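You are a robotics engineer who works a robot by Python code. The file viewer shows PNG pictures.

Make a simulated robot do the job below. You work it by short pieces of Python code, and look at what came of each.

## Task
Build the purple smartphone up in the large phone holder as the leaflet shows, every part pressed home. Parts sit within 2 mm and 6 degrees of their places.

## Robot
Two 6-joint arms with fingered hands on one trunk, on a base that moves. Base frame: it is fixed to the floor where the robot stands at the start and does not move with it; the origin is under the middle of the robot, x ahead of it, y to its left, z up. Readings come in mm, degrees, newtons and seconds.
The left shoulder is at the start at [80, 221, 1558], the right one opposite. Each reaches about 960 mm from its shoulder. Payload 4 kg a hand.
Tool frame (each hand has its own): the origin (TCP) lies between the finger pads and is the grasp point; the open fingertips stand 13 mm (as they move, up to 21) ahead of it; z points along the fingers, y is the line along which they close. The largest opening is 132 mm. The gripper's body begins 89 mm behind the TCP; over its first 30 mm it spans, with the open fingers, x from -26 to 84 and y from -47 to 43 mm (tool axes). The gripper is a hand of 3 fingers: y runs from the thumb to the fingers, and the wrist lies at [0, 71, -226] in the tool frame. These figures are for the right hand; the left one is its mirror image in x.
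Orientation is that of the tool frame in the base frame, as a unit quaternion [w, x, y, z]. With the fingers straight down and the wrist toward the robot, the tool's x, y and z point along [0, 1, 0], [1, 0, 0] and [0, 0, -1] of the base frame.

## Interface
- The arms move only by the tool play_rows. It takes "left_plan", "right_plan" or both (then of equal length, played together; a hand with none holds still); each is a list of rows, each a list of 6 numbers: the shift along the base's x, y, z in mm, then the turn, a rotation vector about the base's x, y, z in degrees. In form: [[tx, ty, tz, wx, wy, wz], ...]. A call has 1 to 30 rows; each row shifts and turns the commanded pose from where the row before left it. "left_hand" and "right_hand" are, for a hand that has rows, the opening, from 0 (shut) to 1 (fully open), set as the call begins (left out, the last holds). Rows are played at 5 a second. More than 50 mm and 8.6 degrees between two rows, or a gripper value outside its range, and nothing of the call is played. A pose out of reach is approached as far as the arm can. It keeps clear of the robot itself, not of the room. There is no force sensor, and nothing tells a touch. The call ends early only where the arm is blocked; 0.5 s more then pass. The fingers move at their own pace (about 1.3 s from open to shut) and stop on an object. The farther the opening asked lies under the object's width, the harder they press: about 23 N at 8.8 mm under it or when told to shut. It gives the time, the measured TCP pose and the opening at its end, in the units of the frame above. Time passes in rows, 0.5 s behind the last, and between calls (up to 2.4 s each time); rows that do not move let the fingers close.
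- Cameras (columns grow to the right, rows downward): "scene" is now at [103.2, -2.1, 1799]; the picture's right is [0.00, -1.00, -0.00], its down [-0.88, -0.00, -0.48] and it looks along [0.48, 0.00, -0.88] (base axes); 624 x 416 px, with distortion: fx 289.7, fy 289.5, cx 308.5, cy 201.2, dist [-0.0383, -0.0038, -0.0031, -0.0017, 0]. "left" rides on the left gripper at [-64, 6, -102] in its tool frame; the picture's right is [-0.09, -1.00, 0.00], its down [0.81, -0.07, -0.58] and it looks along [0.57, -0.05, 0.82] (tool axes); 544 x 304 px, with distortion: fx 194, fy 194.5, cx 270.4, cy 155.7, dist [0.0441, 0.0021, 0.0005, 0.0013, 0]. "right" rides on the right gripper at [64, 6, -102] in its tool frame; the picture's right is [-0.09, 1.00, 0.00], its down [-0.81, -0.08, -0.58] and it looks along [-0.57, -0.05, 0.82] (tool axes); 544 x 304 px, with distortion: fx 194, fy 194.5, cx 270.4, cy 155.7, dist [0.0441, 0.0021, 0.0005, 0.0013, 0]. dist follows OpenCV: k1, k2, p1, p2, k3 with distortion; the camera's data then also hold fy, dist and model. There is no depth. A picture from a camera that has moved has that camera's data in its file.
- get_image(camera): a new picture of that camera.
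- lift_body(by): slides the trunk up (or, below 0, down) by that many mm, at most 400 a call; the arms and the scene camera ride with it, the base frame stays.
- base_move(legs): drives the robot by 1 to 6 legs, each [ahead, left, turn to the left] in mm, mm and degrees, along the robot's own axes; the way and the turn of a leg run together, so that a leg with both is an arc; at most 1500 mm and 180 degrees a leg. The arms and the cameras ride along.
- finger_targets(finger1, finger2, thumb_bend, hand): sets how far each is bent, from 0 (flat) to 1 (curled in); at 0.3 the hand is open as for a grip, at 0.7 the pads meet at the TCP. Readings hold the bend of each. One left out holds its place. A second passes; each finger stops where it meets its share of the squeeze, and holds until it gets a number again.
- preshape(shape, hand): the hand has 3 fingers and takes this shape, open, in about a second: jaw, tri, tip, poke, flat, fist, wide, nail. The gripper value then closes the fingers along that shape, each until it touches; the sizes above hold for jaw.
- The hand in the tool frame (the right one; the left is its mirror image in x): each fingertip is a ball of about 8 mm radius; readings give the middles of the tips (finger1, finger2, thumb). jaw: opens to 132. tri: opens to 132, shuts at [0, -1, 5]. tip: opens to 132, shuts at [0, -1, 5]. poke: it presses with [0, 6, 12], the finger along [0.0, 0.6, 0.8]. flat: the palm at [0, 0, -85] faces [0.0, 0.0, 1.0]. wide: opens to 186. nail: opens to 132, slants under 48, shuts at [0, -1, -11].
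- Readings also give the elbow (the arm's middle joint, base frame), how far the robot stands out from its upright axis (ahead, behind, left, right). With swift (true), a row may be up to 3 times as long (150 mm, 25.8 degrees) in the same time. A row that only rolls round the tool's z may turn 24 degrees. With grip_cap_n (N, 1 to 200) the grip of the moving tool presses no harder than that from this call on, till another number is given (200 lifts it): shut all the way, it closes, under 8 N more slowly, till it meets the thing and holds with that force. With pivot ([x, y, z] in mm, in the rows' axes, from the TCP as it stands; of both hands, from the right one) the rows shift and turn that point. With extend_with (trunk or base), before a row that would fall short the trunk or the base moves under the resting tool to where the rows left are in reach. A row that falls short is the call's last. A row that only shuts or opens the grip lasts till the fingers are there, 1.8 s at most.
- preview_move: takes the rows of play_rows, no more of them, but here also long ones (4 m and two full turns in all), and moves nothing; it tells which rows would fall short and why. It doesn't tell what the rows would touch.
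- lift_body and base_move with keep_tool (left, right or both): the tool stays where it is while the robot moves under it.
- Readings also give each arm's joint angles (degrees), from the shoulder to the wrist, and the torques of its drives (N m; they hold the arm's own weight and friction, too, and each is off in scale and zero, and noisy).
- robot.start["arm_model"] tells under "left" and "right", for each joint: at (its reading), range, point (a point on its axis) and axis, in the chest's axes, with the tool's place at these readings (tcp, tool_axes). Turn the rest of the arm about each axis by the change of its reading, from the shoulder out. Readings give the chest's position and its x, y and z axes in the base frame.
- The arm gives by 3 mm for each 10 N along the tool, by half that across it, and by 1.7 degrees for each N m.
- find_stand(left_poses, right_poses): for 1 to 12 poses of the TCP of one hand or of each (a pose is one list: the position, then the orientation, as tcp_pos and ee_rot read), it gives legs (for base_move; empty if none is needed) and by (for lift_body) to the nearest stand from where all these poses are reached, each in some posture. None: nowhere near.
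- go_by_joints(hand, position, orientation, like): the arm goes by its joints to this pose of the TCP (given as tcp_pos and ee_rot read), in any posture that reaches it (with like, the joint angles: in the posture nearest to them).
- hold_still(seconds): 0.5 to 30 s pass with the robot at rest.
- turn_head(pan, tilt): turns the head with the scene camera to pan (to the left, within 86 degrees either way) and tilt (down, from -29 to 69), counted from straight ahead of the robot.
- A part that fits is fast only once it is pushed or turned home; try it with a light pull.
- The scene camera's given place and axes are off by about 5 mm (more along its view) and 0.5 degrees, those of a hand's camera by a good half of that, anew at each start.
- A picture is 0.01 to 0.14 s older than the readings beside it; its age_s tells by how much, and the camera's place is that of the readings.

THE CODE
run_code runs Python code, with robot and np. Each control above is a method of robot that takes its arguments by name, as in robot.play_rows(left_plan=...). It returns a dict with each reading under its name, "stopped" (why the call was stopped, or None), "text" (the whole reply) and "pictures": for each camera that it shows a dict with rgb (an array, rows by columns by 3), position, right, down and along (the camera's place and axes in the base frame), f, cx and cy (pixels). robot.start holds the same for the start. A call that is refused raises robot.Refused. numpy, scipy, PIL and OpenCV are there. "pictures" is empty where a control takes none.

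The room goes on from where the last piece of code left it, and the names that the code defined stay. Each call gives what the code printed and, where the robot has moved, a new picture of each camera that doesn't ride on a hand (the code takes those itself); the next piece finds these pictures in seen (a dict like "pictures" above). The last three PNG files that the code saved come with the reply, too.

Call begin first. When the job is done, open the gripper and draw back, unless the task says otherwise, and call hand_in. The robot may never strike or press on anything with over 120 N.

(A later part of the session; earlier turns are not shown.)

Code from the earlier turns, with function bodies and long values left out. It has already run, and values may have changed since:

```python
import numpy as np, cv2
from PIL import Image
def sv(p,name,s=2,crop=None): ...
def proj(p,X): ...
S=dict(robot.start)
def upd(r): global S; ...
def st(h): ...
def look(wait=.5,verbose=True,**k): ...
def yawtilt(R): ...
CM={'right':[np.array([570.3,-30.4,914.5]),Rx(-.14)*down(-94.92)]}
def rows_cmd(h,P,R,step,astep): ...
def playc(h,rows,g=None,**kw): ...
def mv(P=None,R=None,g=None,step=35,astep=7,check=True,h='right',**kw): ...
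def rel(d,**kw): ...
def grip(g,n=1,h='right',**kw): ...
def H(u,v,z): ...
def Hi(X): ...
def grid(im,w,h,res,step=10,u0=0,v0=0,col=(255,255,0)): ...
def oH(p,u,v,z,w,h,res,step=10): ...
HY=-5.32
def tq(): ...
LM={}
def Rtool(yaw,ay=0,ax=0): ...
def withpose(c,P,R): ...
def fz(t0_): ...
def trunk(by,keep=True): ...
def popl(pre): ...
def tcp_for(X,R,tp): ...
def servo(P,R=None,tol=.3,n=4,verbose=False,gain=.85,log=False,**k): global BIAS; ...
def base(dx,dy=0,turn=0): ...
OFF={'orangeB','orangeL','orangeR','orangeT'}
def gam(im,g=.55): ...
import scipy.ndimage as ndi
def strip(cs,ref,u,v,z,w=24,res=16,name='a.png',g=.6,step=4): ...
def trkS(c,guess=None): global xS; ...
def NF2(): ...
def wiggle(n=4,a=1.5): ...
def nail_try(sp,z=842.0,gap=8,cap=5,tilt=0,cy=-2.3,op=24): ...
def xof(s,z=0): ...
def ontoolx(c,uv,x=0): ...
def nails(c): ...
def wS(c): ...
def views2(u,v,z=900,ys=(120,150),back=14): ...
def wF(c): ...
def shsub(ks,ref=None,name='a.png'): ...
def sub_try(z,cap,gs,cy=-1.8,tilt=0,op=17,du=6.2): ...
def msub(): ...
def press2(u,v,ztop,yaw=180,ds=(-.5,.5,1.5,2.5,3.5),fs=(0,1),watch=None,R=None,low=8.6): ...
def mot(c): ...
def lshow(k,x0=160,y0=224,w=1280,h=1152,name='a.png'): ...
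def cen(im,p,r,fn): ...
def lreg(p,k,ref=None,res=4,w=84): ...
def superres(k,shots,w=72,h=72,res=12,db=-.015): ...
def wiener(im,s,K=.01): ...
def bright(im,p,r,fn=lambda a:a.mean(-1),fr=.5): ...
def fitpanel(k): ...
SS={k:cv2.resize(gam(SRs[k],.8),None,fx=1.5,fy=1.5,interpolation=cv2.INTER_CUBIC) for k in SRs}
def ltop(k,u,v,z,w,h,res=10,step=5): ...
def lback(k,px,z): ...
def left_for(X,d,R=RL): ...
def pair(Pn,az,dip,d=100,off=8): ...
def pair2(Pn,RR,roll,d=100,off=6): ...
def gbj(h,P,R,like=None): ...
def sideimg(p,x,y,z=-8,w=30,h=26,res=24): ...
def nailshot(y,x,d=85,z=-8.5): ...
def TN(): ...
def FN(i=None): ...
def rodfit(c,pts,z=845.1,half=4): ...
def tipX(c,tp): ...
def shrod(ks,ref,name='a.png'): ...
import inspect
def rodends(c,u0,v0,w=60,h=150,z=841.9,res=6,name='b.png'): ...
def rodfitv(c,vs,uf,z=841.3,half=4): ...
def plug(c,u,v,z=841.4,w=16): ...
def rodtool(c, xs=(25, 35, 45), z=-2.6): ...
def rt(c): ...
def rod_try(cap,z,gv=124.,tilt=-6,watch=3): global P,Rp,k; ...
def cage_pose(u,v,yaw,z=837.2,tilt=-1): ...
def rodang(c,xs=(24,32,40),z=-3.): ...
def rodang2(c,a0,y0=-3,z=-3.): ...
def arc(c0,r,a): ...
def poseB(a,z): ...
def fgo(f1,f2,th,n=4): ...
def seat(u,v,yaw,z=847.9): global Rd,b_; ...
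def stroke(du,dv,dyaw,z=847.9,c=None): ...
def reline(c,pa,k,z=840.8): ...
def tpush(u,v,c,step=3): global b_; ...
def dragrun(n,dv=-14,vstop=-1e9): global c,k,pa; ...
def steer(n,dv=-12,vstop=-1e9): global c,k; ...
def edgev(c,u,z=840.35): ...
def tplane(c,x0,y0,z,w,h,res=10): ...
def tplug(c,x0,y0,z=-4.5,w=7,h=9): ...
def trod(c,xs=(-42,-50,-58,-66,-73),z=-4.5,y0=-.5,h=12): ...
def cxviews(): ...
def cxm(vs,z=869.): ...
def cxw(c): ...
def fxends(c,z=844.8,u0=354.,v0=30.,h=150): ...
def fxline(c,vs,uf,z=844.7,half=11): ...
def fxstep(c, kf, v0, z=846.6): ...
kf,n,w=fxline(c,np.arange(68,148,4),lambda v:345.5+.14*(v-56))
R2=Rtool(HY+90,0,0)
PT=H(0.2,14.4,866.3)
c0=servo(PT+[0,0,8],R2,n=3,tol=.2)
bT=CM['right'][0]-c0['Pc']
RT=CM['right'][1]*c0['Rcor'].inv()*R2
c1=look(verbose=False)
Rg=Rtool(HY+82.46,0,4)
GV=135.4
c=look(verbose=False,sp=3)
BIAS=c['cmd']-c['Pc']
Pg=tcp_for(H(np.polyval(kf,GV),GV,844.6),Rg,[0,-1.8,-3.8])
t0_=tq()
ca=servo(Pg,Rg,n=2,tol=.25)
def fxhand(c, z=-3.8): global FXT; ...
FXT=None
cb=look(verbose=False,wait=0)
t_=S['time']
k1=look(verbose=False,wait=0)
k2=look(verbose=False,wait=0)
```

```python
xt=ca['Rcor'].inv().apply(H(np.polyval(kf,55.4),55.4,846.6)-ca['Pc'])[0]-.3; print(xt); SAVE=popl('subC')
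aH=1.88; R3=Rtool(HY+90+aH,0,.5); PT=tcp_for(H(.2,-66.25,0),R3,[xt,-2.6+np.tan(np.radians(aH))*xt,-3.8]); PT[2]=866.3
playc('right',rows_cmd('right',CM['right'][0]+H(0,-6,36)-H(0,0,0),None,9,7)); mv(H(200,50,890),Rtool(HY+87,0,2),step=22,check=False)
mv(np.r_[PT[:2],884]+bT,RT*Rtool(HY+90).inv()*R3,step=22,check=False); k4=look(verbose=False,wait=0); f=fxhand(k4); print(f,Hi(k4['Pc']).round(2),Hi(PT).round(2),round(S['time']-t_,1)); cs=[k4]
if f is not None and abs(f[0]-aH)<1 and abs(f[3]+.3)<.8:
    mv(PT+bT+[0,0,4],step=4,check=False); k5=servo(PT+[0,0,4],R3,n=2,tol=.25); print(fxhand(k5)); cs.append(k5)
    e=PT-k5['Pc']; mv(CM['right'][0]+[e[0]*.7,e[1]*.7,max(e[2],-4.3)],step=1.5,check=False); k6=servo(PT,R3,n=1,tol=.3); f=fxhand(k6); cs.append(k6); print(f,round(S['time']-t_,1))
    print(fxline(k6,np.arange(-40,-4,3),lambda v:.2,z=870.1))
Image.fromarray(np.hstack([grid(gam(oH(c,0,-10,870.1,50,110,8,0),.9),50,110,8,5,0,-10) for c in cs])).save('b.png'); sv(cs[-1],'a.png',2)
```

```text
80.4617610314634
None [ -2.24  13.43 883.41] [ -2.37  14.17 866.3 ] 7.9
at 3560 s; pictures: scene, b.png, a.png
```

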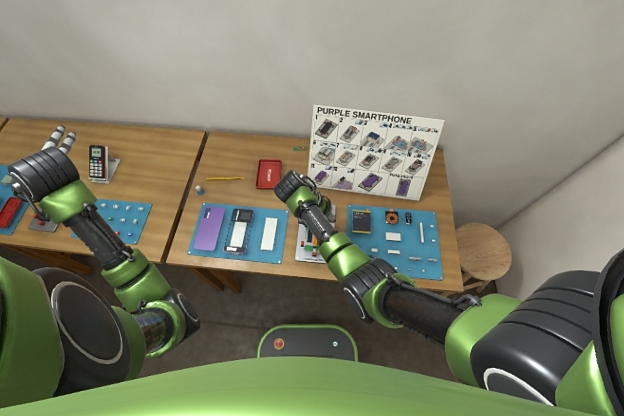

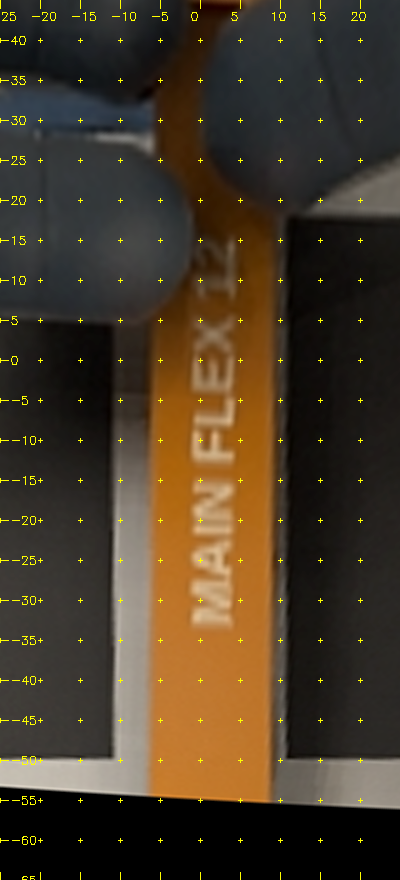

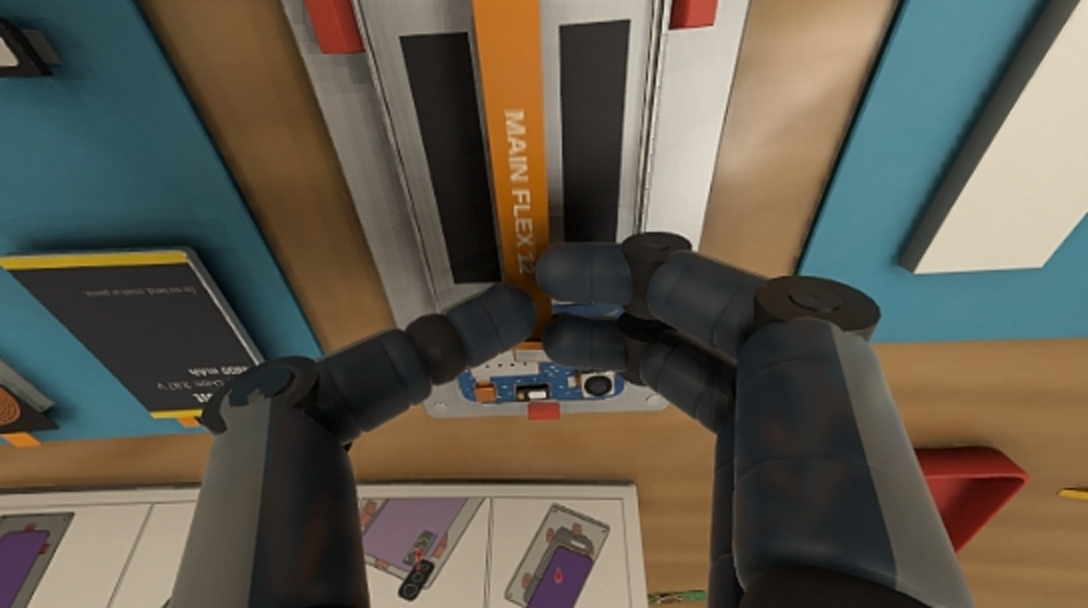

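```python
src=inspect.getsource(fxhand).replace('g[:,0]-.5*g[:,2]','g[:,0]-g[:,2]'); exec(src); exec(inspect.getsource(fxline).replace('g[:,0]-.5*g[:,2]','g[:,0]-g[:,2]'))
print(fxhand(k2),fxhand(k4)); cs=[]
mv(PT+bT+[0,0,4],step=4,check=False); k5=servo(PT+[0,0,4],R3,n=2,tol=.25); print(fxhand(k5)); cs.append(k5)
e=PT-k5['Pc']; mv(CM['right'][0]+[e[0]*.7,e[1]*.7,max(e[2],-4.3)],step=1.5,check=False); k6=servo(PT,R3,n=1,tol=.3); f=fxhand(k6); cs.append(k6); print(f,round(S['time']-t_,1))
kk=fxline(k6,np.arange(-40,-4,3),lambda v:.2,z=870.1); print(kk)
if f is not None and abs(f[3]+.3)<.8 and abs(np.polyval(kk[0],-15)-.2)<.8 and abs(kk[0][0])<.02:
    grip(10/132,5,grip_cap_n=2); k7=look(verbose=False,wait=.5); cs.append(k7); print(S['right_fingertips'],fxline(k7,np.arange(-40,14,3),lambda v:.2,z=867.3))
Image.fromarray(np.hstack([grid(gam(oH(c,0,-10,868.5,50,110,8,0),.9),50,110,8,5,0,-10) for c in cs])).save('b.png'); sv(cs[-1],'a.png',2)
```

```text
(1.98, -2.7, [13.1, 13.0, 13.0, 13.0], np.float64(-0.3), 0.84) (2.29, -2.55, [13.0, 13.0, 12.8, 12.8], np.float64(-0.4), 0.79)
servo [-2.24, 14.28, 870.01] [92.05, -0.82, 0.03] err [-0.1   0.14  0.29] n 11 bias [ 0.6 -0.9  0.7]
(2.29, -2.55, [13.0, 13.0, 12.8, 12.8], np.float64(-0.4), 0.79)
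servo [-2.28, 15.18, 866.43] [91.52, -0.37, -0.35] err [-1.    0.18 -0.13] n 11 bias [-0.1 -0.6  0.4]
(2.29, -2.55, [13.0, 13.0, 12.8, 12.8], np.float64(-0.4), 0.79) 14.4
(array([0.01538462, 0.08653846]), 12, np.float64(12.83))
[[11.8, 12.3, -11.4], [-12.5, 13.6, -11.2], [0.1, -14.3, -12.9]] (array([ 0.00904713, -0.90770554]), 18, np.float64(12.98))
at 3568 s; pictures: scene, b.png, a.png
```

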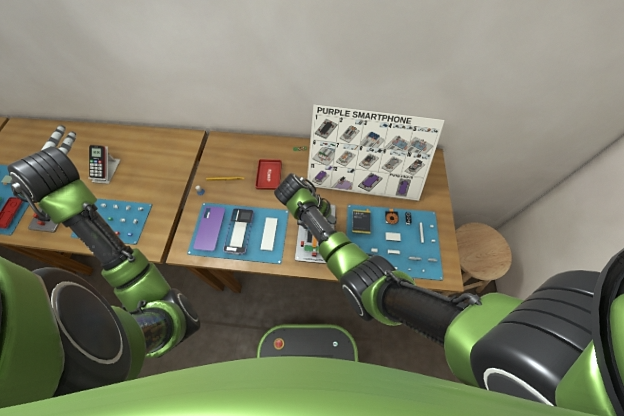

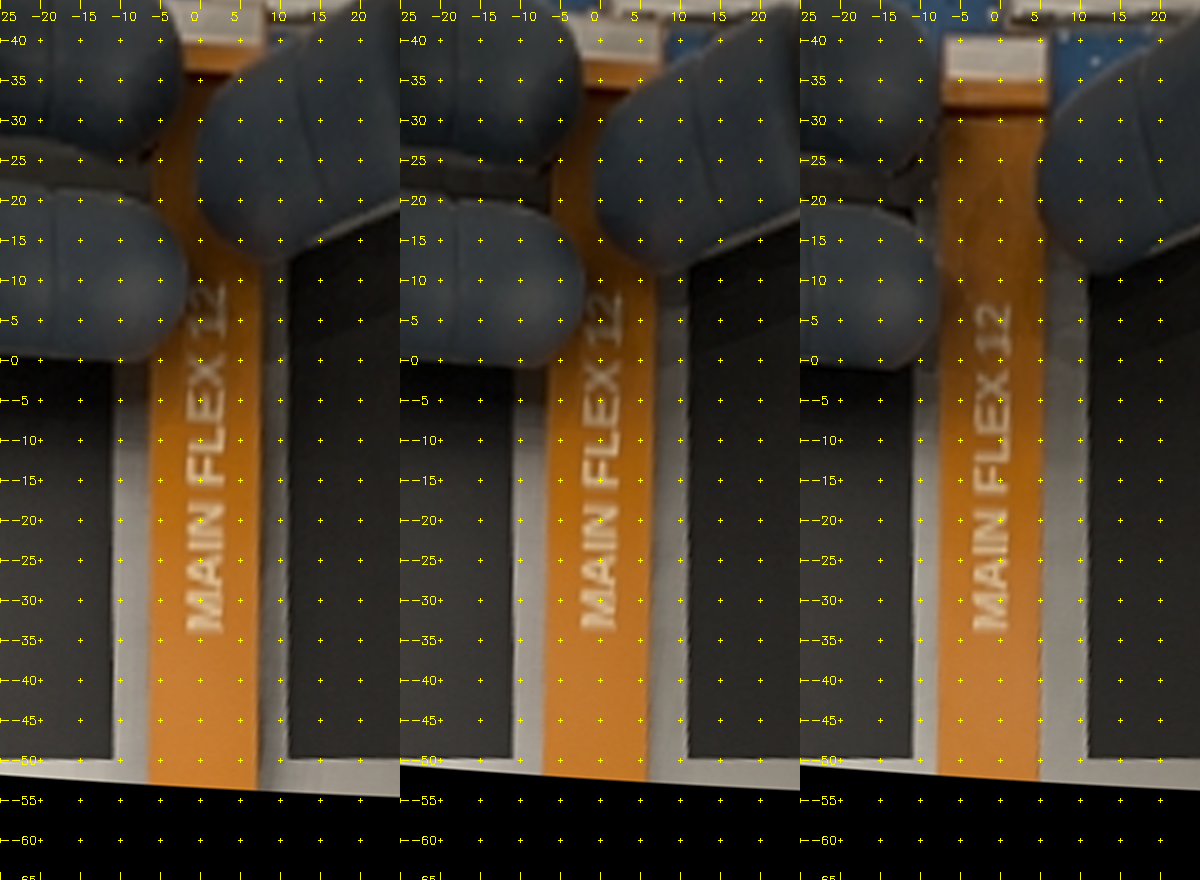

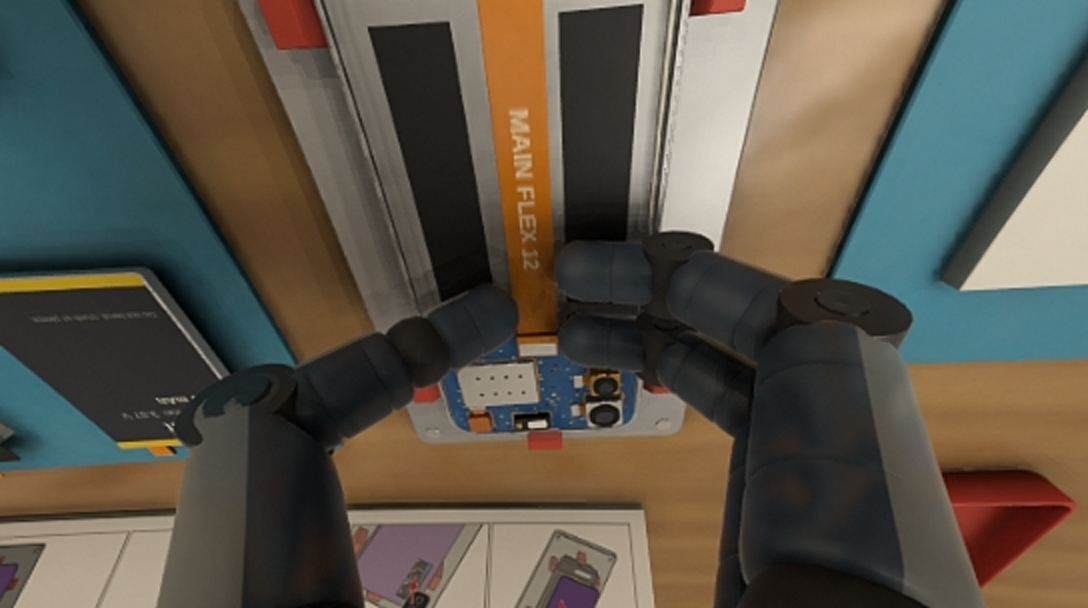

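```python
grip(16/132,3,grip_cap_n=200); rel([0,0,25],step=4); fgo(.52,0,.2)
def fviews():
    out=[]
    for u,v,y,z in ((-40,20,178,893),(-75,-10,178,890),(0,-30,120,895),(0,70,120,895)):
        mv(H(u,v,z)+BIAS,HY+y,step=20); out.append(look(verbose=False))
    return out
V0=fviews()
for z in (867.3,868.3):
    for c in V0:
        try: kk=fxline(c,np.arange(-54,26,4),lambda v:-.5,z=z); print(z,c['nfid'],np.polyval(kk[0],[-50,25]).round(2),kk[1:],fxstep(c,kk[0],-66,z=z+2))
        except Exception as e: print('x')
Image.fromarray(np.vstack([np.hstack([grid(gam(oH(c,0,v,869,24,20,15,0),.8),24,20,15,2,0,v) for c in V0]) for v in (32,-62)])).save('b.png'); sv(V0[1],'a.png',2)
```

```text
fingers [0.52, 0.02, 0.2] [[11.6, 37.6, 5.3], [-11.4, 102.5, -11.9], [-0.3, -86.8, -0.6]]
867.3 18 [-1.34 -0.8 ] (20, np.float64(12.96)) -65.2
x
867.3 26 [-1.36 -0.81] (20, np.float64(12.86)) -65.3
867.3 14 [-1.4  -0.83] (7, np.float64(12.97)) -75.0
868.3 18 [-1.16 -0.59] (20, np.float64(12.85)) -64.6
x
868.3 26 [-1.15 -0.62] (20, np.float64(12.74)) -65.5
868.3 14 [-1.27 -0.63] (7, np.float64(12.89)) -75.0
at 3585 s; pictures: scene, b.png, a.png
```

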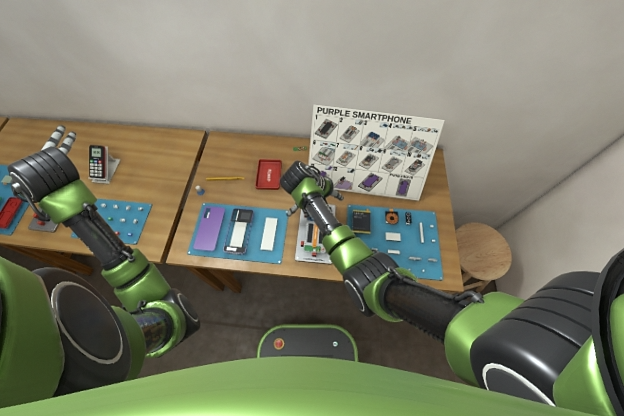

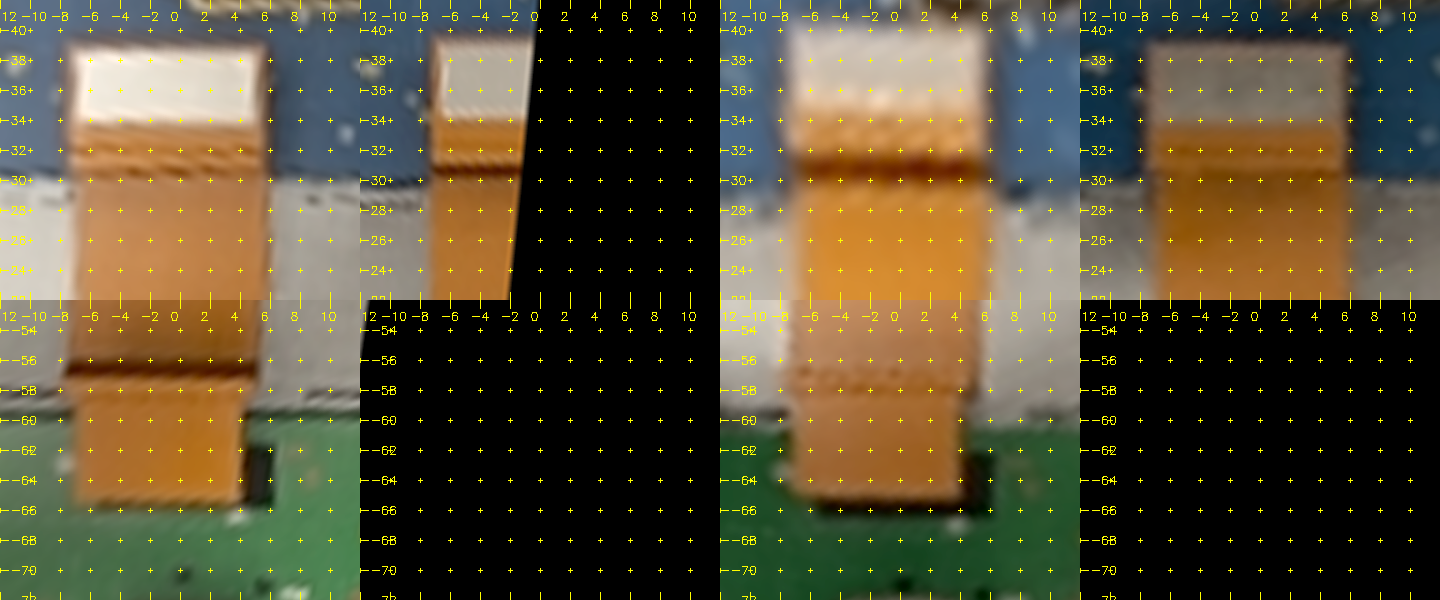

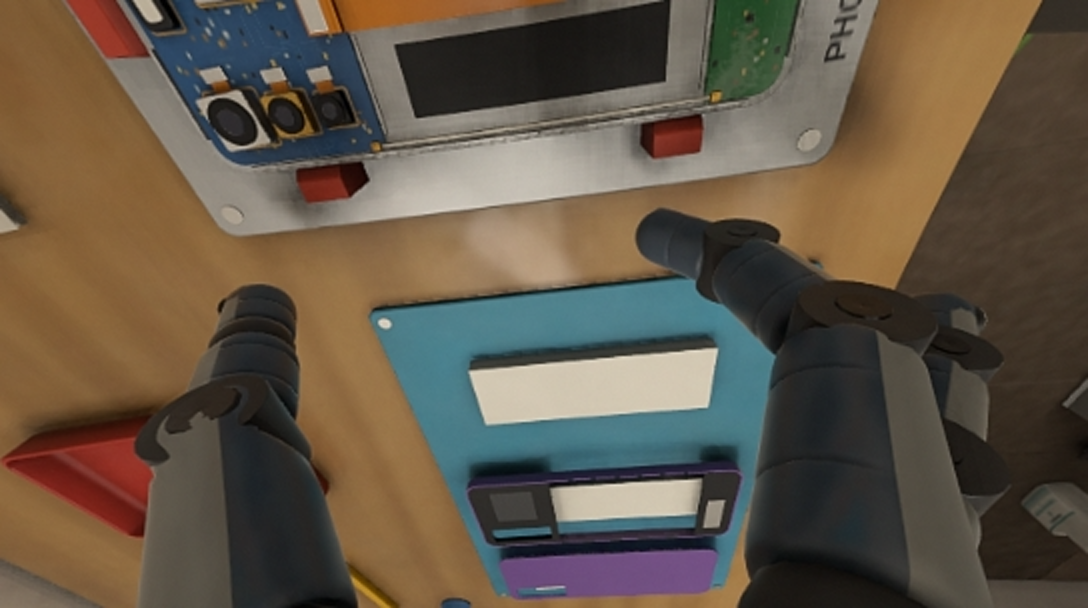

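```python
def fxm(c):
    kk=fxline(c,np.arange(-54,26,4),lambda v:-.3,z=867.3); return np.polyval(kk[0],[-50,25]).round(2).tolist(),float(fxstep(c,kk[0],-66,z=869.3))
Rd=Rtool(HY+179); tp=np.array([12,S['right_fingertips'][0][1]+5,5.3])
P=tcp_for(H(-1.1,-15,876.4),Rd,tp); mv(P+BIAS+[0,0,12],Rd,step=20); servo(P+[0,0,12],Rd,n=1); mv(P+BIAS+[0,0,2],Rd,step=3,check=False); c=servo(P+[0,0,2],Rd,n=2); b_=BIAS.copy(); print(fxm(c)); T0=np.array(S['right_fingertips']); t0_=tq()
for dz in (.5,-.2,-.8,-1.4):
    mv(P+b_+[0,0,dz],step=1,check=False); c=look(verbose=False,wait=0,sp=2.5); print(dz,tipX(c,tp).round(2),round(fz(t0_),1),S['right_fingertips'][0],fxm(c))
    if dz<0 and np.abs(np.array(S['right_fingertips'])-T0)[0].max()>0: break
rel(H(1.3,-2.2,0)-H(0,0,0),step=.6,check=False); c=look(verbose=False,wait=0,sp=2.5); print(tipX(c,tp).round(2),round(fz(t0_),1),S['right_fingertips'][0],fxm(c))
rel([0,0,12],step=2,check=False); c=look(verbose=False); print(fxm(c))
```

```text
servo [-11.88, 27.4, 893.45] [179.22, 0.17, 0.13] err [0.45 0.44 0.25] n 21 bias [-0.4  0.8 -0.6]
servo [-12.57, 28.02, 883.57] [179.22, 0.13, 0.17] err [-0.24 -0.19  0.13] n 19 bias [-0.6  0.6 -0.5]
([-1.21, -1.08], -65.4)
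0.5 [ -1.04 -14.87 877.08] -0.9 [11.6, 37.6, 5.3] ([-1.14, -1.09], -65.3)
-0.2 [ -1.08 -14.76 876.72] 0.2 [11.6, 37.6, 5.3] ([-1.15, -1.07], -65.3)
-0.8 [ -1.09 -14.79 876.72] -1.4 [11.6, 37.6, 5.3] ([-1.16, -1.09], -65.3)
-1.4 [ -1.03 -14.84 876.52] 1.2 [11.6, 37.6, 5.3] ([-1.05, -1.02], -65.4)
[ -0.69 -16.77 875.67] 1.2 [11.7, 42.6, 3.8] ([-1.08, -0.97], -65.5)
([-0.8, -1.01], -64.2)
at 3596 s; pictures: scene
```

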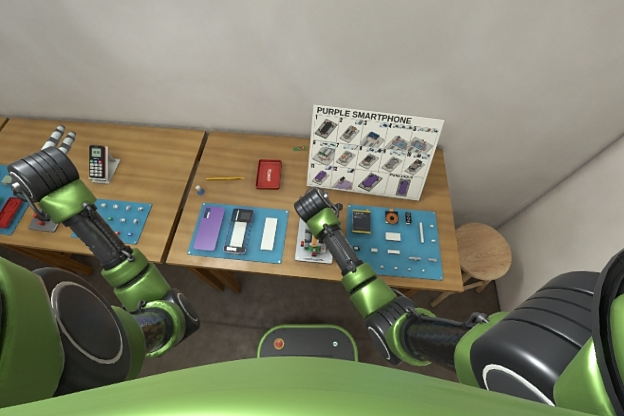

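```python
rel([0,0,15]); grip(80/132,4); upd(robot.preshape(shape='nail',hand='right')); grip(36/132,6,grip_cap_n=200)
Rt=Rtool(HY+178,0,-10); tp=TN(); P=tcp_for(H(-.8,-51,866.9),Rt,tp); mv(P+BIAS+[0,0,22],Rt,step=12); c=servo(P+[0,0,22],Rt,n=1); mv(P+BIAS+[0,0,3],Rt,step=4,check=False); c=servo(P+[0,0,3],Rt,n=2); b_=BIAS.copy(); mv(P+b_,step=1,check=False); t0_=tq()
def fxfar(c,z=870.3):
    vs=np.arange(33,44,.05); X=np.array([H(-.5+b,v,z) for v in vs for b in (-4,-2,0)]); uv=proj(c,X).astype(np.float32)
    g=cv2.remap(c['rgb'].astype(np.float32),uv[:,:1],uv[:,1:],cv2.INTER_CUBIC).reshape(len(vs),3,3).mean(1); d=ndi.gaussian_filter1d(g[:,0],8,order=1); return round(float(vs[d.argmin()]),2)
def fxnear(c,z=869.3): return float(fxstep(c,[0,2.],-66,z=z))
c=look(verbose=False,wait=0,sp=2.5); print(tipX(c,tp).round(2),fxnear(c),S['right_fingertips'][2]); cs=[c]
for i in range(8):
    rel(H(.15,-1,0)-H(0,0,0),step=1,check=False); c=look(verbose=False,wait=0,sp=2.5); n_=fxnear(c); print(tipX(c,tp).round(2),n_,S['right_fingertips'][2])
    if n_<-66.4: break
cs.append(c); rel(H(0,2,0)-H(0,0,0),step=1,check=False); rel([0,0,20],step=4,check=False); mv(H(-30,-10,893)+BIAS,HY+178); c=look(verbose=False); cs.append(c); print(fxm(c),fxfar(c))
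Image.fromarray(np.hstack([grid(gam(oH(c,0,-60,869,24,24,15,0),.8),24,24,15,2,0,-60) for c in cs]+[grid(gam(oH(c,0,32,869,24,24,15,0),.8),24,24,15,2,0,32)])).save('b.png')
```

```text
servo [-1.92, -78.01, 892.92] [178.14, 1.34, 10.01] err [ 0.62 -0.26  0.12] n 17 bias [ 0.3  0.1 -0.7]
servo [-1.62, -76.89, 874.06] [178.13, 1.3, 9.99] err [-0.47  0.14 -0.01] n 13 bias [-0.4  0.7 -0.1]
[ -1.34 -51.62 866.63] -63.9 [0.4, -27.0, -11.9]
[ -0.97 -52.08 866.85] -63.9 [0.4, -27.0, -11.9]
[ -0.57 -53.59 866.56] -64.0 [0.4, -27.0, -11.9]
[ -1.29 -54.16 866.69] -63.9 [0.4, -27.0, -11.9]
[ -0.77 -55.64 866.98] -64.5 [0.4, -27.0, -11.9]
[ -0.52 -56.12 867.1 ] -64.9 [0.4, -27.0, -11.9]
[ -0.21 -57.12 866.71] -65.5 [0.4, -27.0, -11.9]
[  0.15 -58.39 866.87] -71.4 [0.4, -27.0, -11.9]
([-0.87, 1.23], -67.2) 36.25
at 3621 s; pictures: scene, b.png
```

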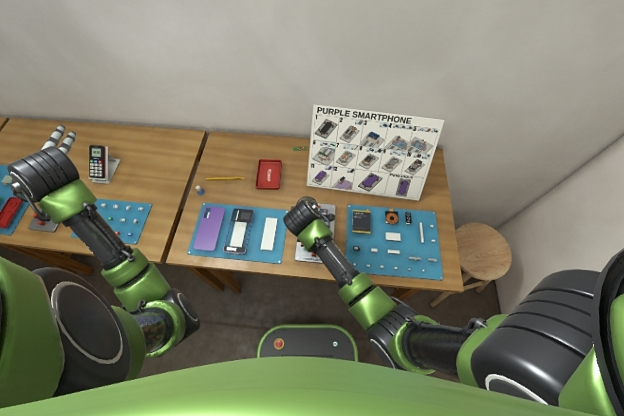

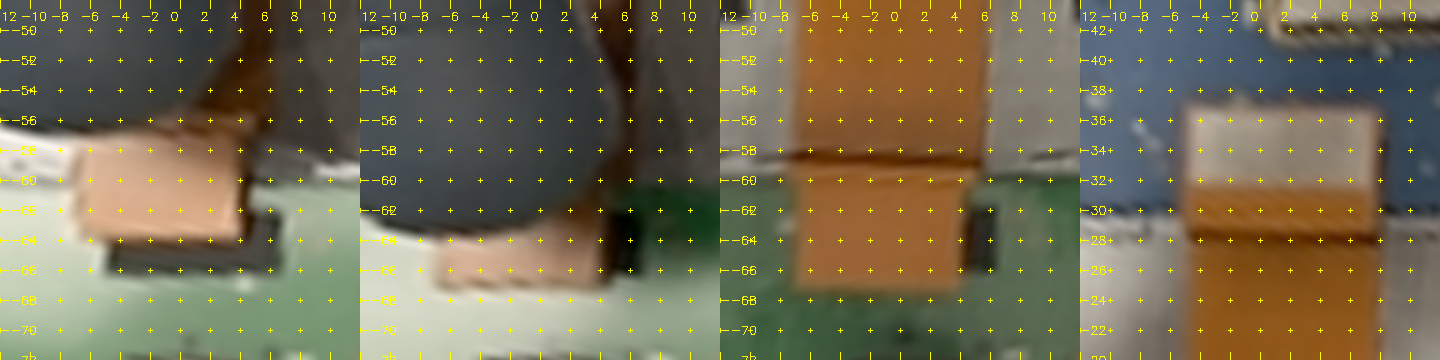

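```python
def fxu(c,vs=(-35,-25,-15,-5,5,15,25)):
    kk=fxline(c,np.array(vs),lambda v:.1,z=867.3); return np.polyval(kk[0],[-63,33]).round(2).tolist()
P=tcp_for(H(-15,-65,867.5),Rt,tp); mv(P+BIAS+[0,0,18],Rt,step=12); c=servo(P+[0,0,18],Rt,n=1); mv(P+BIAS+[0,0,3],Rt,step=4,check=False); c=servo(P+[0,0,3],Rt,n=2); b_=BIAS.copy(); mv(P+b_,step=1,check=False)
def padR(c,z=869.3):
    us=np.arange(1,9,.05); X=np.array([H(u,v,z) for u in us for v in (-61,-63,-65)]); uv=proj(c,X).astype(np.float32)
    g=cv2.remap(c['rgb'].astype(np.float32),uv[:,:1],uv[:,1:],cv2.INTER_CUBIC).reshape(len(us),3,3).mean(1); d=ndi.gaussian_filter1d(g[:,0],8,order=1); return round(float(us[d.argmin()]),2)
c=look(verbose=False,wait=0,sp=2.5); p0=padR(c); print(tipX(c,tp).round(2),p0); cs=[c]
for i in range(9):
    rel(H(.7,0,0)-H(0,0,0),step=1,check=False); c=look(verbose=False,wait=0,sp=2.5); p=padR(c); print(tipX(c,tp).round(2),p,S['right_fingertips'][2])
    if p-p0>1.4: break
cs.append(c); rel(H(-2,0,0)-H(0,0,0),step=1,check=False); rel([0,0,20],step=4,check=False); mv(H(-30,-10,893)+BIAS,HY+178); c=look(verbose=False); cs.append(c); print(fxm(c),fxu(c),fxfar(c))
Image.fromarray(np.hstack([grid(gam(oH(c,0,-60,869,24,24,15,0),.8),24,24,15,2,0,-60) for c in cs]+[grid(gam(oH(c,0,32,869,24,24,15,0),.8),24,24,15,2,0,32)])).save('b.png')
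```

```text
servo [-15.53, -91.09, 889.4] [178.03, 1.02, 9.96] err [-0.24  0.42  0.24] n 17 bias [-0.   0.3 -0.1]
servo [-16.05, -91.44, 874.77] [178.07, 1.39, 9.67] err [ 0.06 -0.13 -0.12] n 16 bias [0.1 0.  0.1]
[-15.95 -65.19 868.67] 4.1
[-14.96 -65.23 867.78] 4.1 [0.4, -27.0, -11.9]
[-14.51 -65.15 867.68] 4.1 [0.4, -27.0, -11.9]
[-13.9  -65.17 867.37] 4.1 [0.4, -27.0, -11.9]
[-13.31 -65.14 867.16] 4.05 [0.4, -27.0, -11.9]
[-12.36 -65.16 867.43] 4.35 [0.4, -27.0, -11.9]
[-11.49 -65.15 867.24] 5.15 [0.4, -27.0, -11.9]
[-10.83 -65.18 867.  ] 5.7 [0.4, -27.0, -11.9]
([0.58, 1.29], -67.3) [0.47, 1.37] 36.2
at 3635 s; pictures: scene, b.png
```

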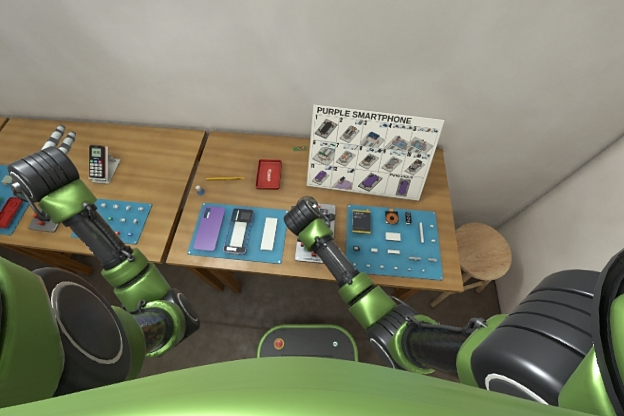

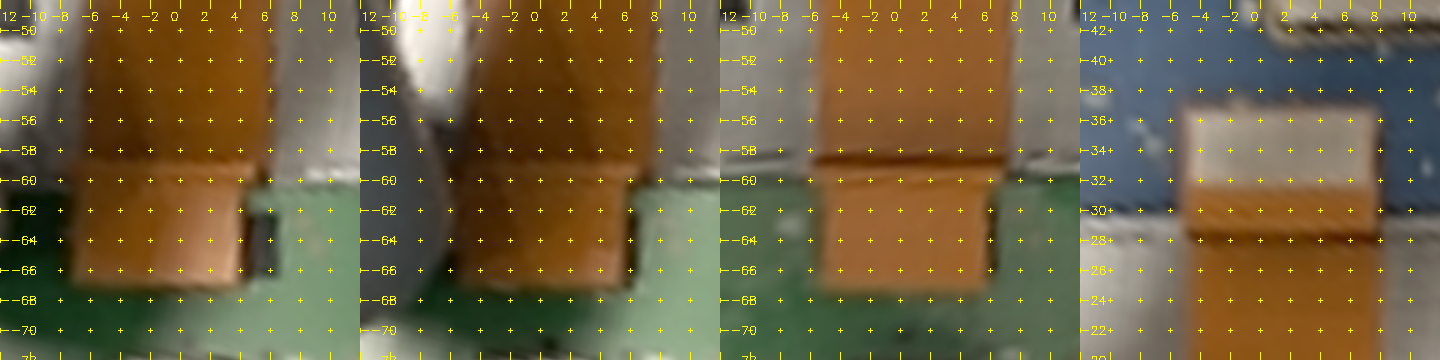

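```python
rel([0,0,10]); grip(80/132,4); upd(robot.preshape(shape='jaw',hand='right')); fgo(.52,0,.2)
def fw(c):
    try: return fxm(c)
    except Exception: return None
o=press2(.9,-10,867.3,yaw=179,fs=(0,),ds=(-.4,.4,1.1,1.8),watch=fw); c=look(verbose=False); print(fw(c),fxfar(c))
```

```text
fingers [0.52, 0.0, 0.17] [[11.5, 38.1, 5.1], [-11.8, 103.8, -12.7], [0.2, -85.2, -1.0]]
servo [-10.82, 28.11, 889.87] [179.13, 0.08, -0.1] err [ 0.16 -0.4  -0.87] n 20 bias [ 0.9 -0.6  0. ]
servo [-10.46, 27.71, 882.58] [179.12, -0.0, -0.08] err [ 0.59 -0.08  0.42] n 20 bias [ 0.6 -0.2  0.2]
 d -0.4 [-0.02 -0.15  1.1 ] 19 F 0.1 [[11.5, 38.1, 5.1]] ([0.61, 1.38], -67.5)
 d 0.4 [0.   0.37 0.86] 19 F 1.6 [[11.5, 38.1, 5.1]] ([0.75, 1.34], -67.5)
 d 1.1 [0.06 0.25 0.47] 20 F 1.6 [[11.5, 38.1, 5.1]] ([0.76, 1.35], -67.5)
 d 1.8 [-0.14 -0.17 -0.77] 20 F 3.1 [[11.4, 37.6, 4.2]] ([-0.12, 0.76], -67.3)
([0.15, 0.71], -67.2) 36.25
at 3650 s; pictures: scene
```

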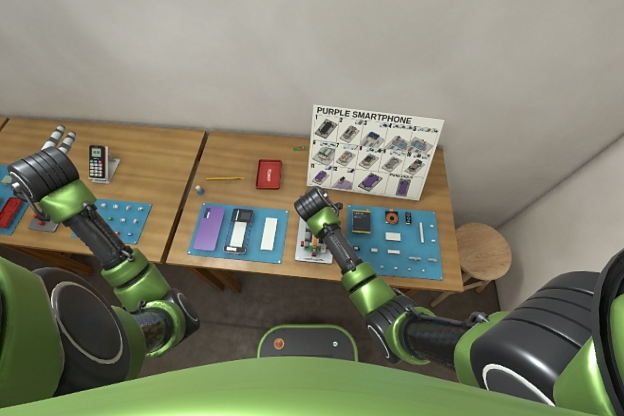

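```python
for v,z in ((-58.5,869.3),(39,870.2)):
    o=press2(.3,v,z,yaw=179,fs=(0,),ds=(0,.8,1.6))
rel([0,0,8]); mv(H(-30,0,893)+BIAS,HY+178); c=look(verbose=False); print(fw(c),fxfar(c),cxw(c))
Image.fromarray(grid(gam(oH(c,0,0,868.5,90,175,6,0),.8),90,175,6,10,0,0)).save('b.png')
```

```text
servo [-10.82, -19.78, 890.23] [179.07, -0.04, -0.0] err [-0.4   0.25  0.37] n 22 bias [ 0.2 -0.   0.1]
servo [-11.04, -20.01, 884.66] [179.08, -0.04, -0.01] err [-0.18  0.01 -0.06] n 22 bias [-0.3 -0.2  0.7]
 d 0.0 [-0.66  0.04  0.88] 22 F -0.4 [[11.5, 38.1, 4.7]] 
 d 0.8 [-0.82  0.04  0.62] 22 F -0.6 [[11.5, 38.1, 4.7]] 
 d 1.6 [-0.76 -0.03  0.44] 22 F 2.9 [[11.5, 38.1, 4.7]] 
servo [-10.96, 76.43, 891.5] [179.07, 0.05, 0.02] err [-0.01  0.09  0.  ] n 18 bias [-0.4 -0.1  0.7]
servo [-11.2, 76.17, 885.34] [179.05, 0.05, -0.04] err [ 0.21 -0.17  0.16] n 18 bias [-0.  -0.4  0.4]
 d 0.0 [-0.08 -0.31  0.53] 17 F 0.4 [[11.6, 37.2, 4.7]] 
 d 0.8 [-0.06 -0.22  0.06] 17 F 0.7 [[11.6, 37.2, 4.7]] 
 d 1.6 [ 0.03 -0.26 -0.59] 16 F 1.2 [[11.6, 37.2, 4.7]] 
([-0.11, 0.65], -67.1) 36.35 [[-33.75, -65.75], [-33.35, 32.85]]
at 3667 s; pictures: scene, b.png
```

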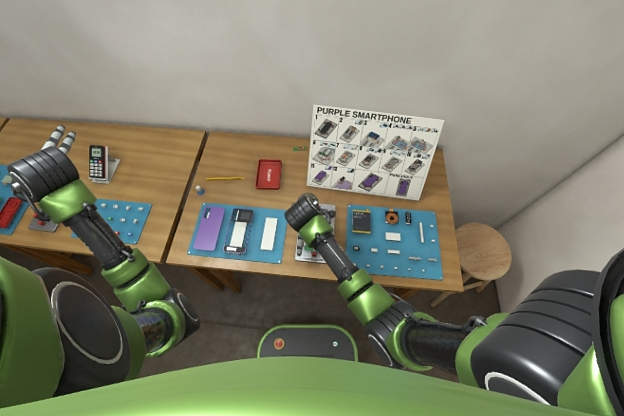

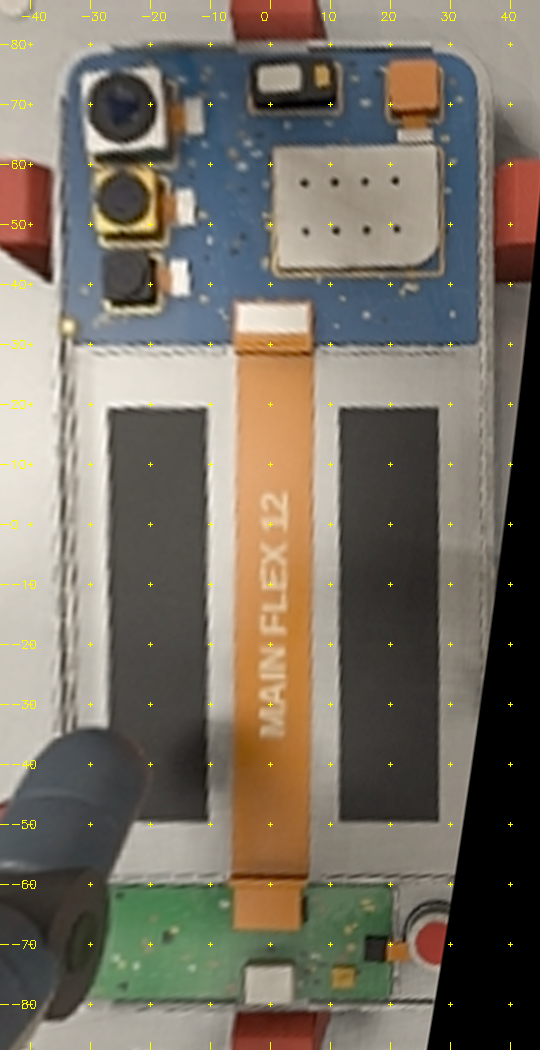

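```python
print(list(LM)); print(list(OFF) if isinstance(OFF,(set,dict,list)) else OFF)
rel([0,0,10]); VS=[]
for u,v,y,z in ((112,-42,178,885),(125,-25,130,885),(140,-20,100,885)):
    mv(H(u,v,z)+BIAS,HY+y,step=20); c=look(verbose=False); VS.append(c); print(c['nfid'],Hi(c['position']).round())
Image.fromarray(np.hstack([grid(gam(oH(c,140,-50,855.6,36,32,13,0),.6),36,32,13,2,140,-50) for c in VS])).save('a.png')
im=SS['8']; print(im.shape); Image.fromarray(im if im.dtype==np.uint8 else im.astype(np.uint8)).save('b.png')
Image.fromarray(np.hstack([ltop(k,-15,-68,871.2,56,36,12,4) for k in ('9','10')])).save('c.png')
```

```text
['txt1', 'txt2', 'mid1', 'frS1', 'frS2', 'frS3', 'frS4', 'frR', 'bat1', 'bat2', 'bat4', 'bat5', 'coil', 'lens1', 'lens2', 'spk', 'ris1', 'ris2', 'ris3', 'ris4', 'brL', 'brS', 'bdDots2', 'shL', 'shR', 'fcam', 'earp', 'subL', 'motor']
['orangeT', 'orangeL', 'orangeB', 'orangeR']
25 [174. -52. 986.]
16 [160. -77. 986.]
14 [144. -83. 986.]
(1296, 1296, 3)
at 3675 s; pictures: scene, a.png, b.png, c.png
```

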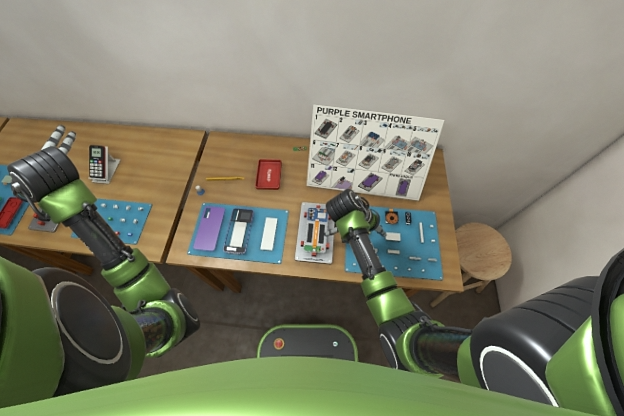

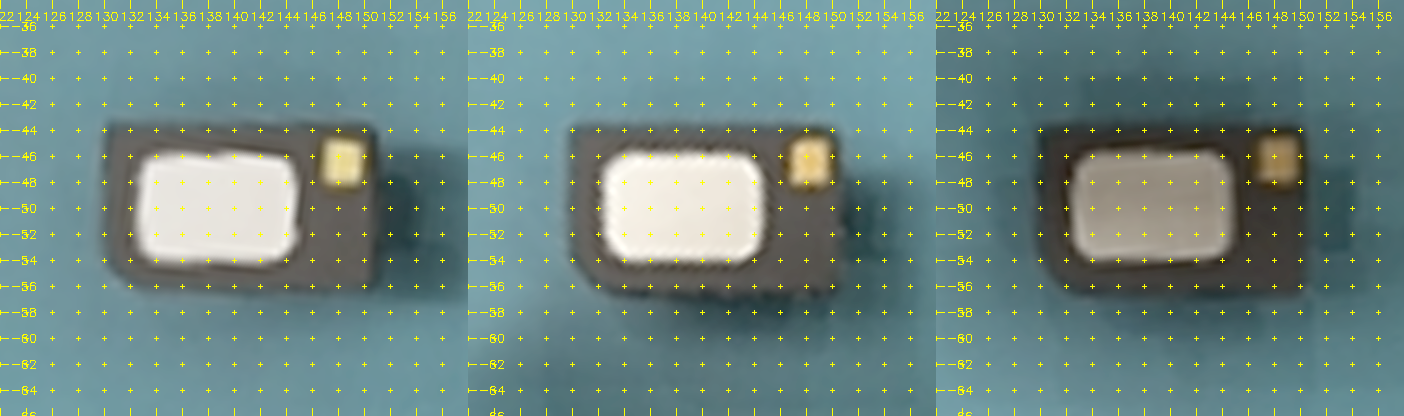

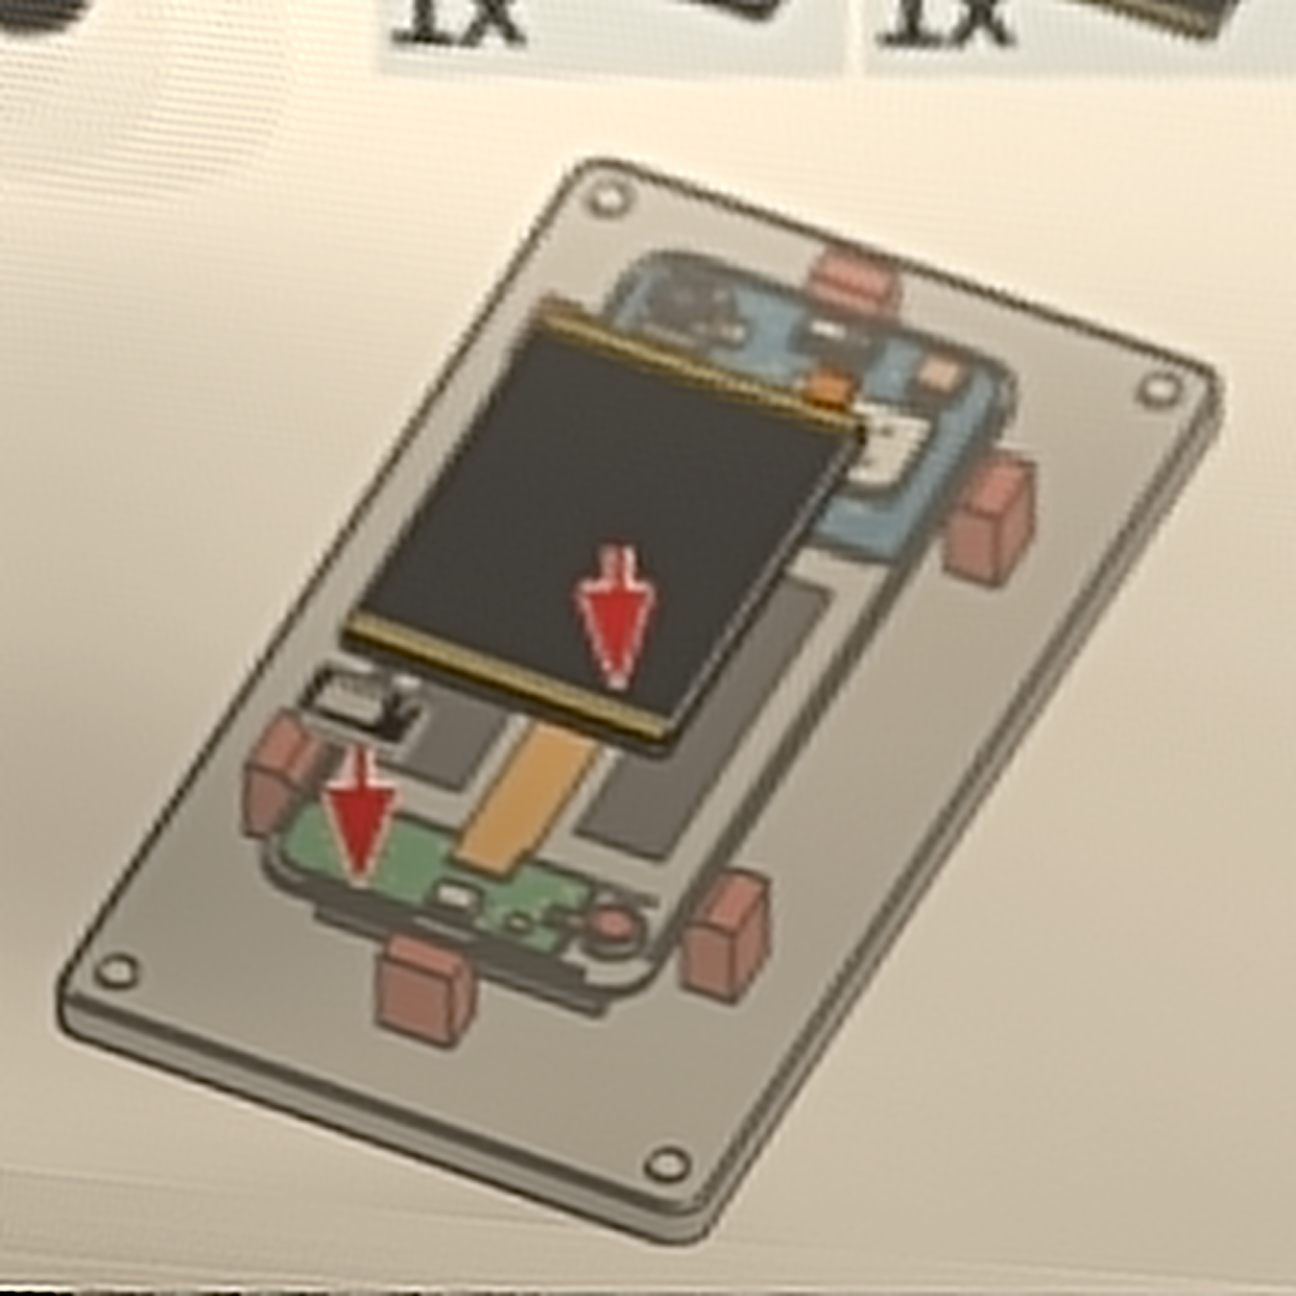

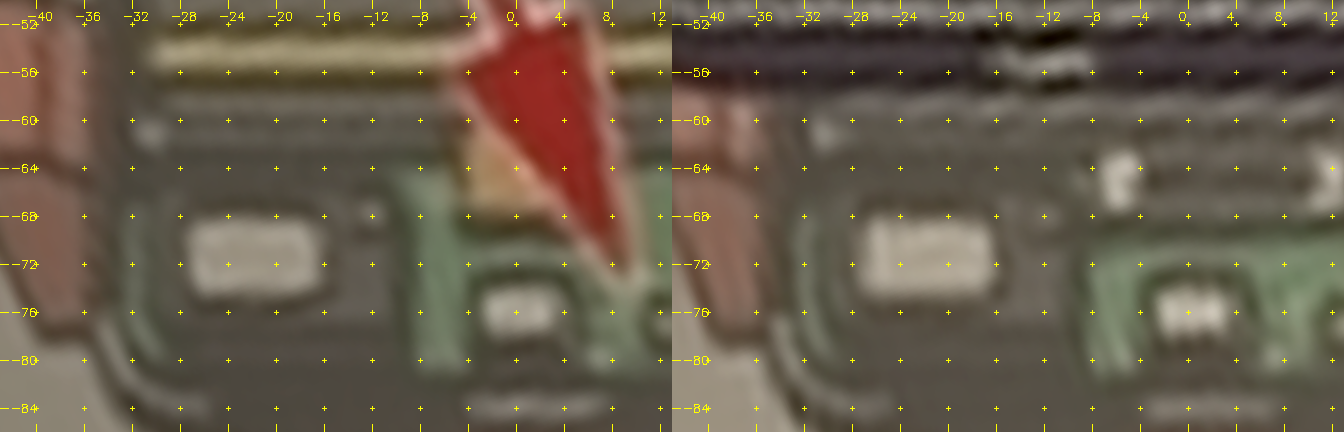

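```python
def spk(c,u,v,z,yaw=0,verbose=True):
    res=10; w=30; im=oH(c,u,v,z,w,w,res,0).astype(np.float32); g=np.log(im.mean(2)+6); best=(-9,)
    for y in np.arange(yaw-10,yaw+10.1,1.):
        M=cv2.getRotationMatrix2D((SPT.shape[1]/2-.5,SPT.shape[0]/2-.5),y,1); t=cv2.warpAffine(SPT,M,SPT.shape[::-1],flags=cv2.INTER_LINEAR)[24:-24,14:-14]
        r=cv2.matchTemplate(g,t,cv2.TM_CCOEFF_NORMED); i,j=np.unravel_index(r.argmax(),r.shape)
        if r[i,j]>best[0]: best=(r[i,j],y,u+(j+t.shape[1]/2)/res-w/2,v-(i+t.shape[0]/2)/res+w/2)
    return np.round([best[2],best[3],best[1],best[0]],2)
SPT=np.mean([np.log(oH(c,140.25,-50.05,855.6,22,16,10,0).astype(np.float32).mean(2)+6) for c in VS],0).astype(np.float32)
print([spk(c,140,-50,855.6).tolist() for c in VS]); SAVE.update(popl('spk'))
mv(H(141,-50,890),Rtool(HY+150),step=15); grip(80/132,4); upd(robot.preshape(shape='nail',hand='right')); grip(20/132,6,grip_cap_n=200)
Rg=Rtool(HY+180,0,4); Pg=tcp_for(H(141.2,-50.05,855.6),Rg,[0,-1.5,-4.1])
mv(Pg+BIAS+[0,0,20],Rg,step=8); servo(Pg+[0,0,20],Rg,n=1); mv(Pg+BIAS+[0,0,4],Rg,step=4); servo(Pg+[0,0,4],Rg,n=1); mv(Pg+BIAS,Rg,step=1.5,check=False); ca=servo(Pg,Rg,n=2,tol=.25); st('right')
print(spk(ca,140,-50,855.6),S['right_fingertips'])
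grip(0,3,grip_cap_n=2); upd(robot.hold_still(seconds=2.5)); cb=look(verbose=False,wait=0); t_=S['time']; print('shut',S['right_fingertips'],S['right_finger_gap'],spk(cb,140,-50,855.6))
rel([0,0,2],step=1,check=False); rel([0,0,5],step=2,check=False); k2=look(verbose=False,wait=0); print('lift',S['right_fingertips'],spk(withpose(k2,cb['Pc'],cb['Rcor']),140,-50,855.6))
strip([ca,cb,k2],cb,140,-50,855.6,w=36,res=12,name='b.png')
```

```text
[[140.3, -50.1, 0.0, 0.99], [140.2, -50.0, 0.0, 0.99], [140.3, -50.0, 1.0, 0.99]]
servo [140.9, -51.14, 871.3] [180.24, -0.07, -3.93] err [-0.15 -0.29  0.11] n 18 bias [ 0.4 -0.3 -0.8]
servo [141.88, -50.74, 855.3] [180.29, -0.62, -3.9] err [-0.45  0.73  0.11] n 17 bias [ 0.4  0.3 -0.1]
servo [141.3, -51.44, 850.94] [179.77, -0.36, -3.92] err [0.19 0.09 0.46] n 16 bias [ 0.6  0.2 -0.2]
right t 3692.9 [ 555.8 -170.7  850.7] rv [ -6.1   0.4 174.3] gap 20.4 J [-13.9, -17.1, 0.0, 99.4, -20.5, -41.8, -150.1] chestz 1525.3
[140.3  -50.     0.     0.99] [[11.4, 17.9, -11.2], [-12.0, 17.7, -10.9], [0.0, -18.8, -12.5]]
shut [[12.1, 11.0, -9.5], [-11.0, 10.0, -11.0], [-0.5, -10.1, -12.0]] 2.8 [139.8 -51.7  10.    0.7]
lift [[12.1, 11.0, -9.5], [-11.0, 10.0, -11.0], [-0.5, -10.1, -12.0]] [139.9  -51.8   10.     0.69]
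at 3699 s; pictures: scene, b.png
```

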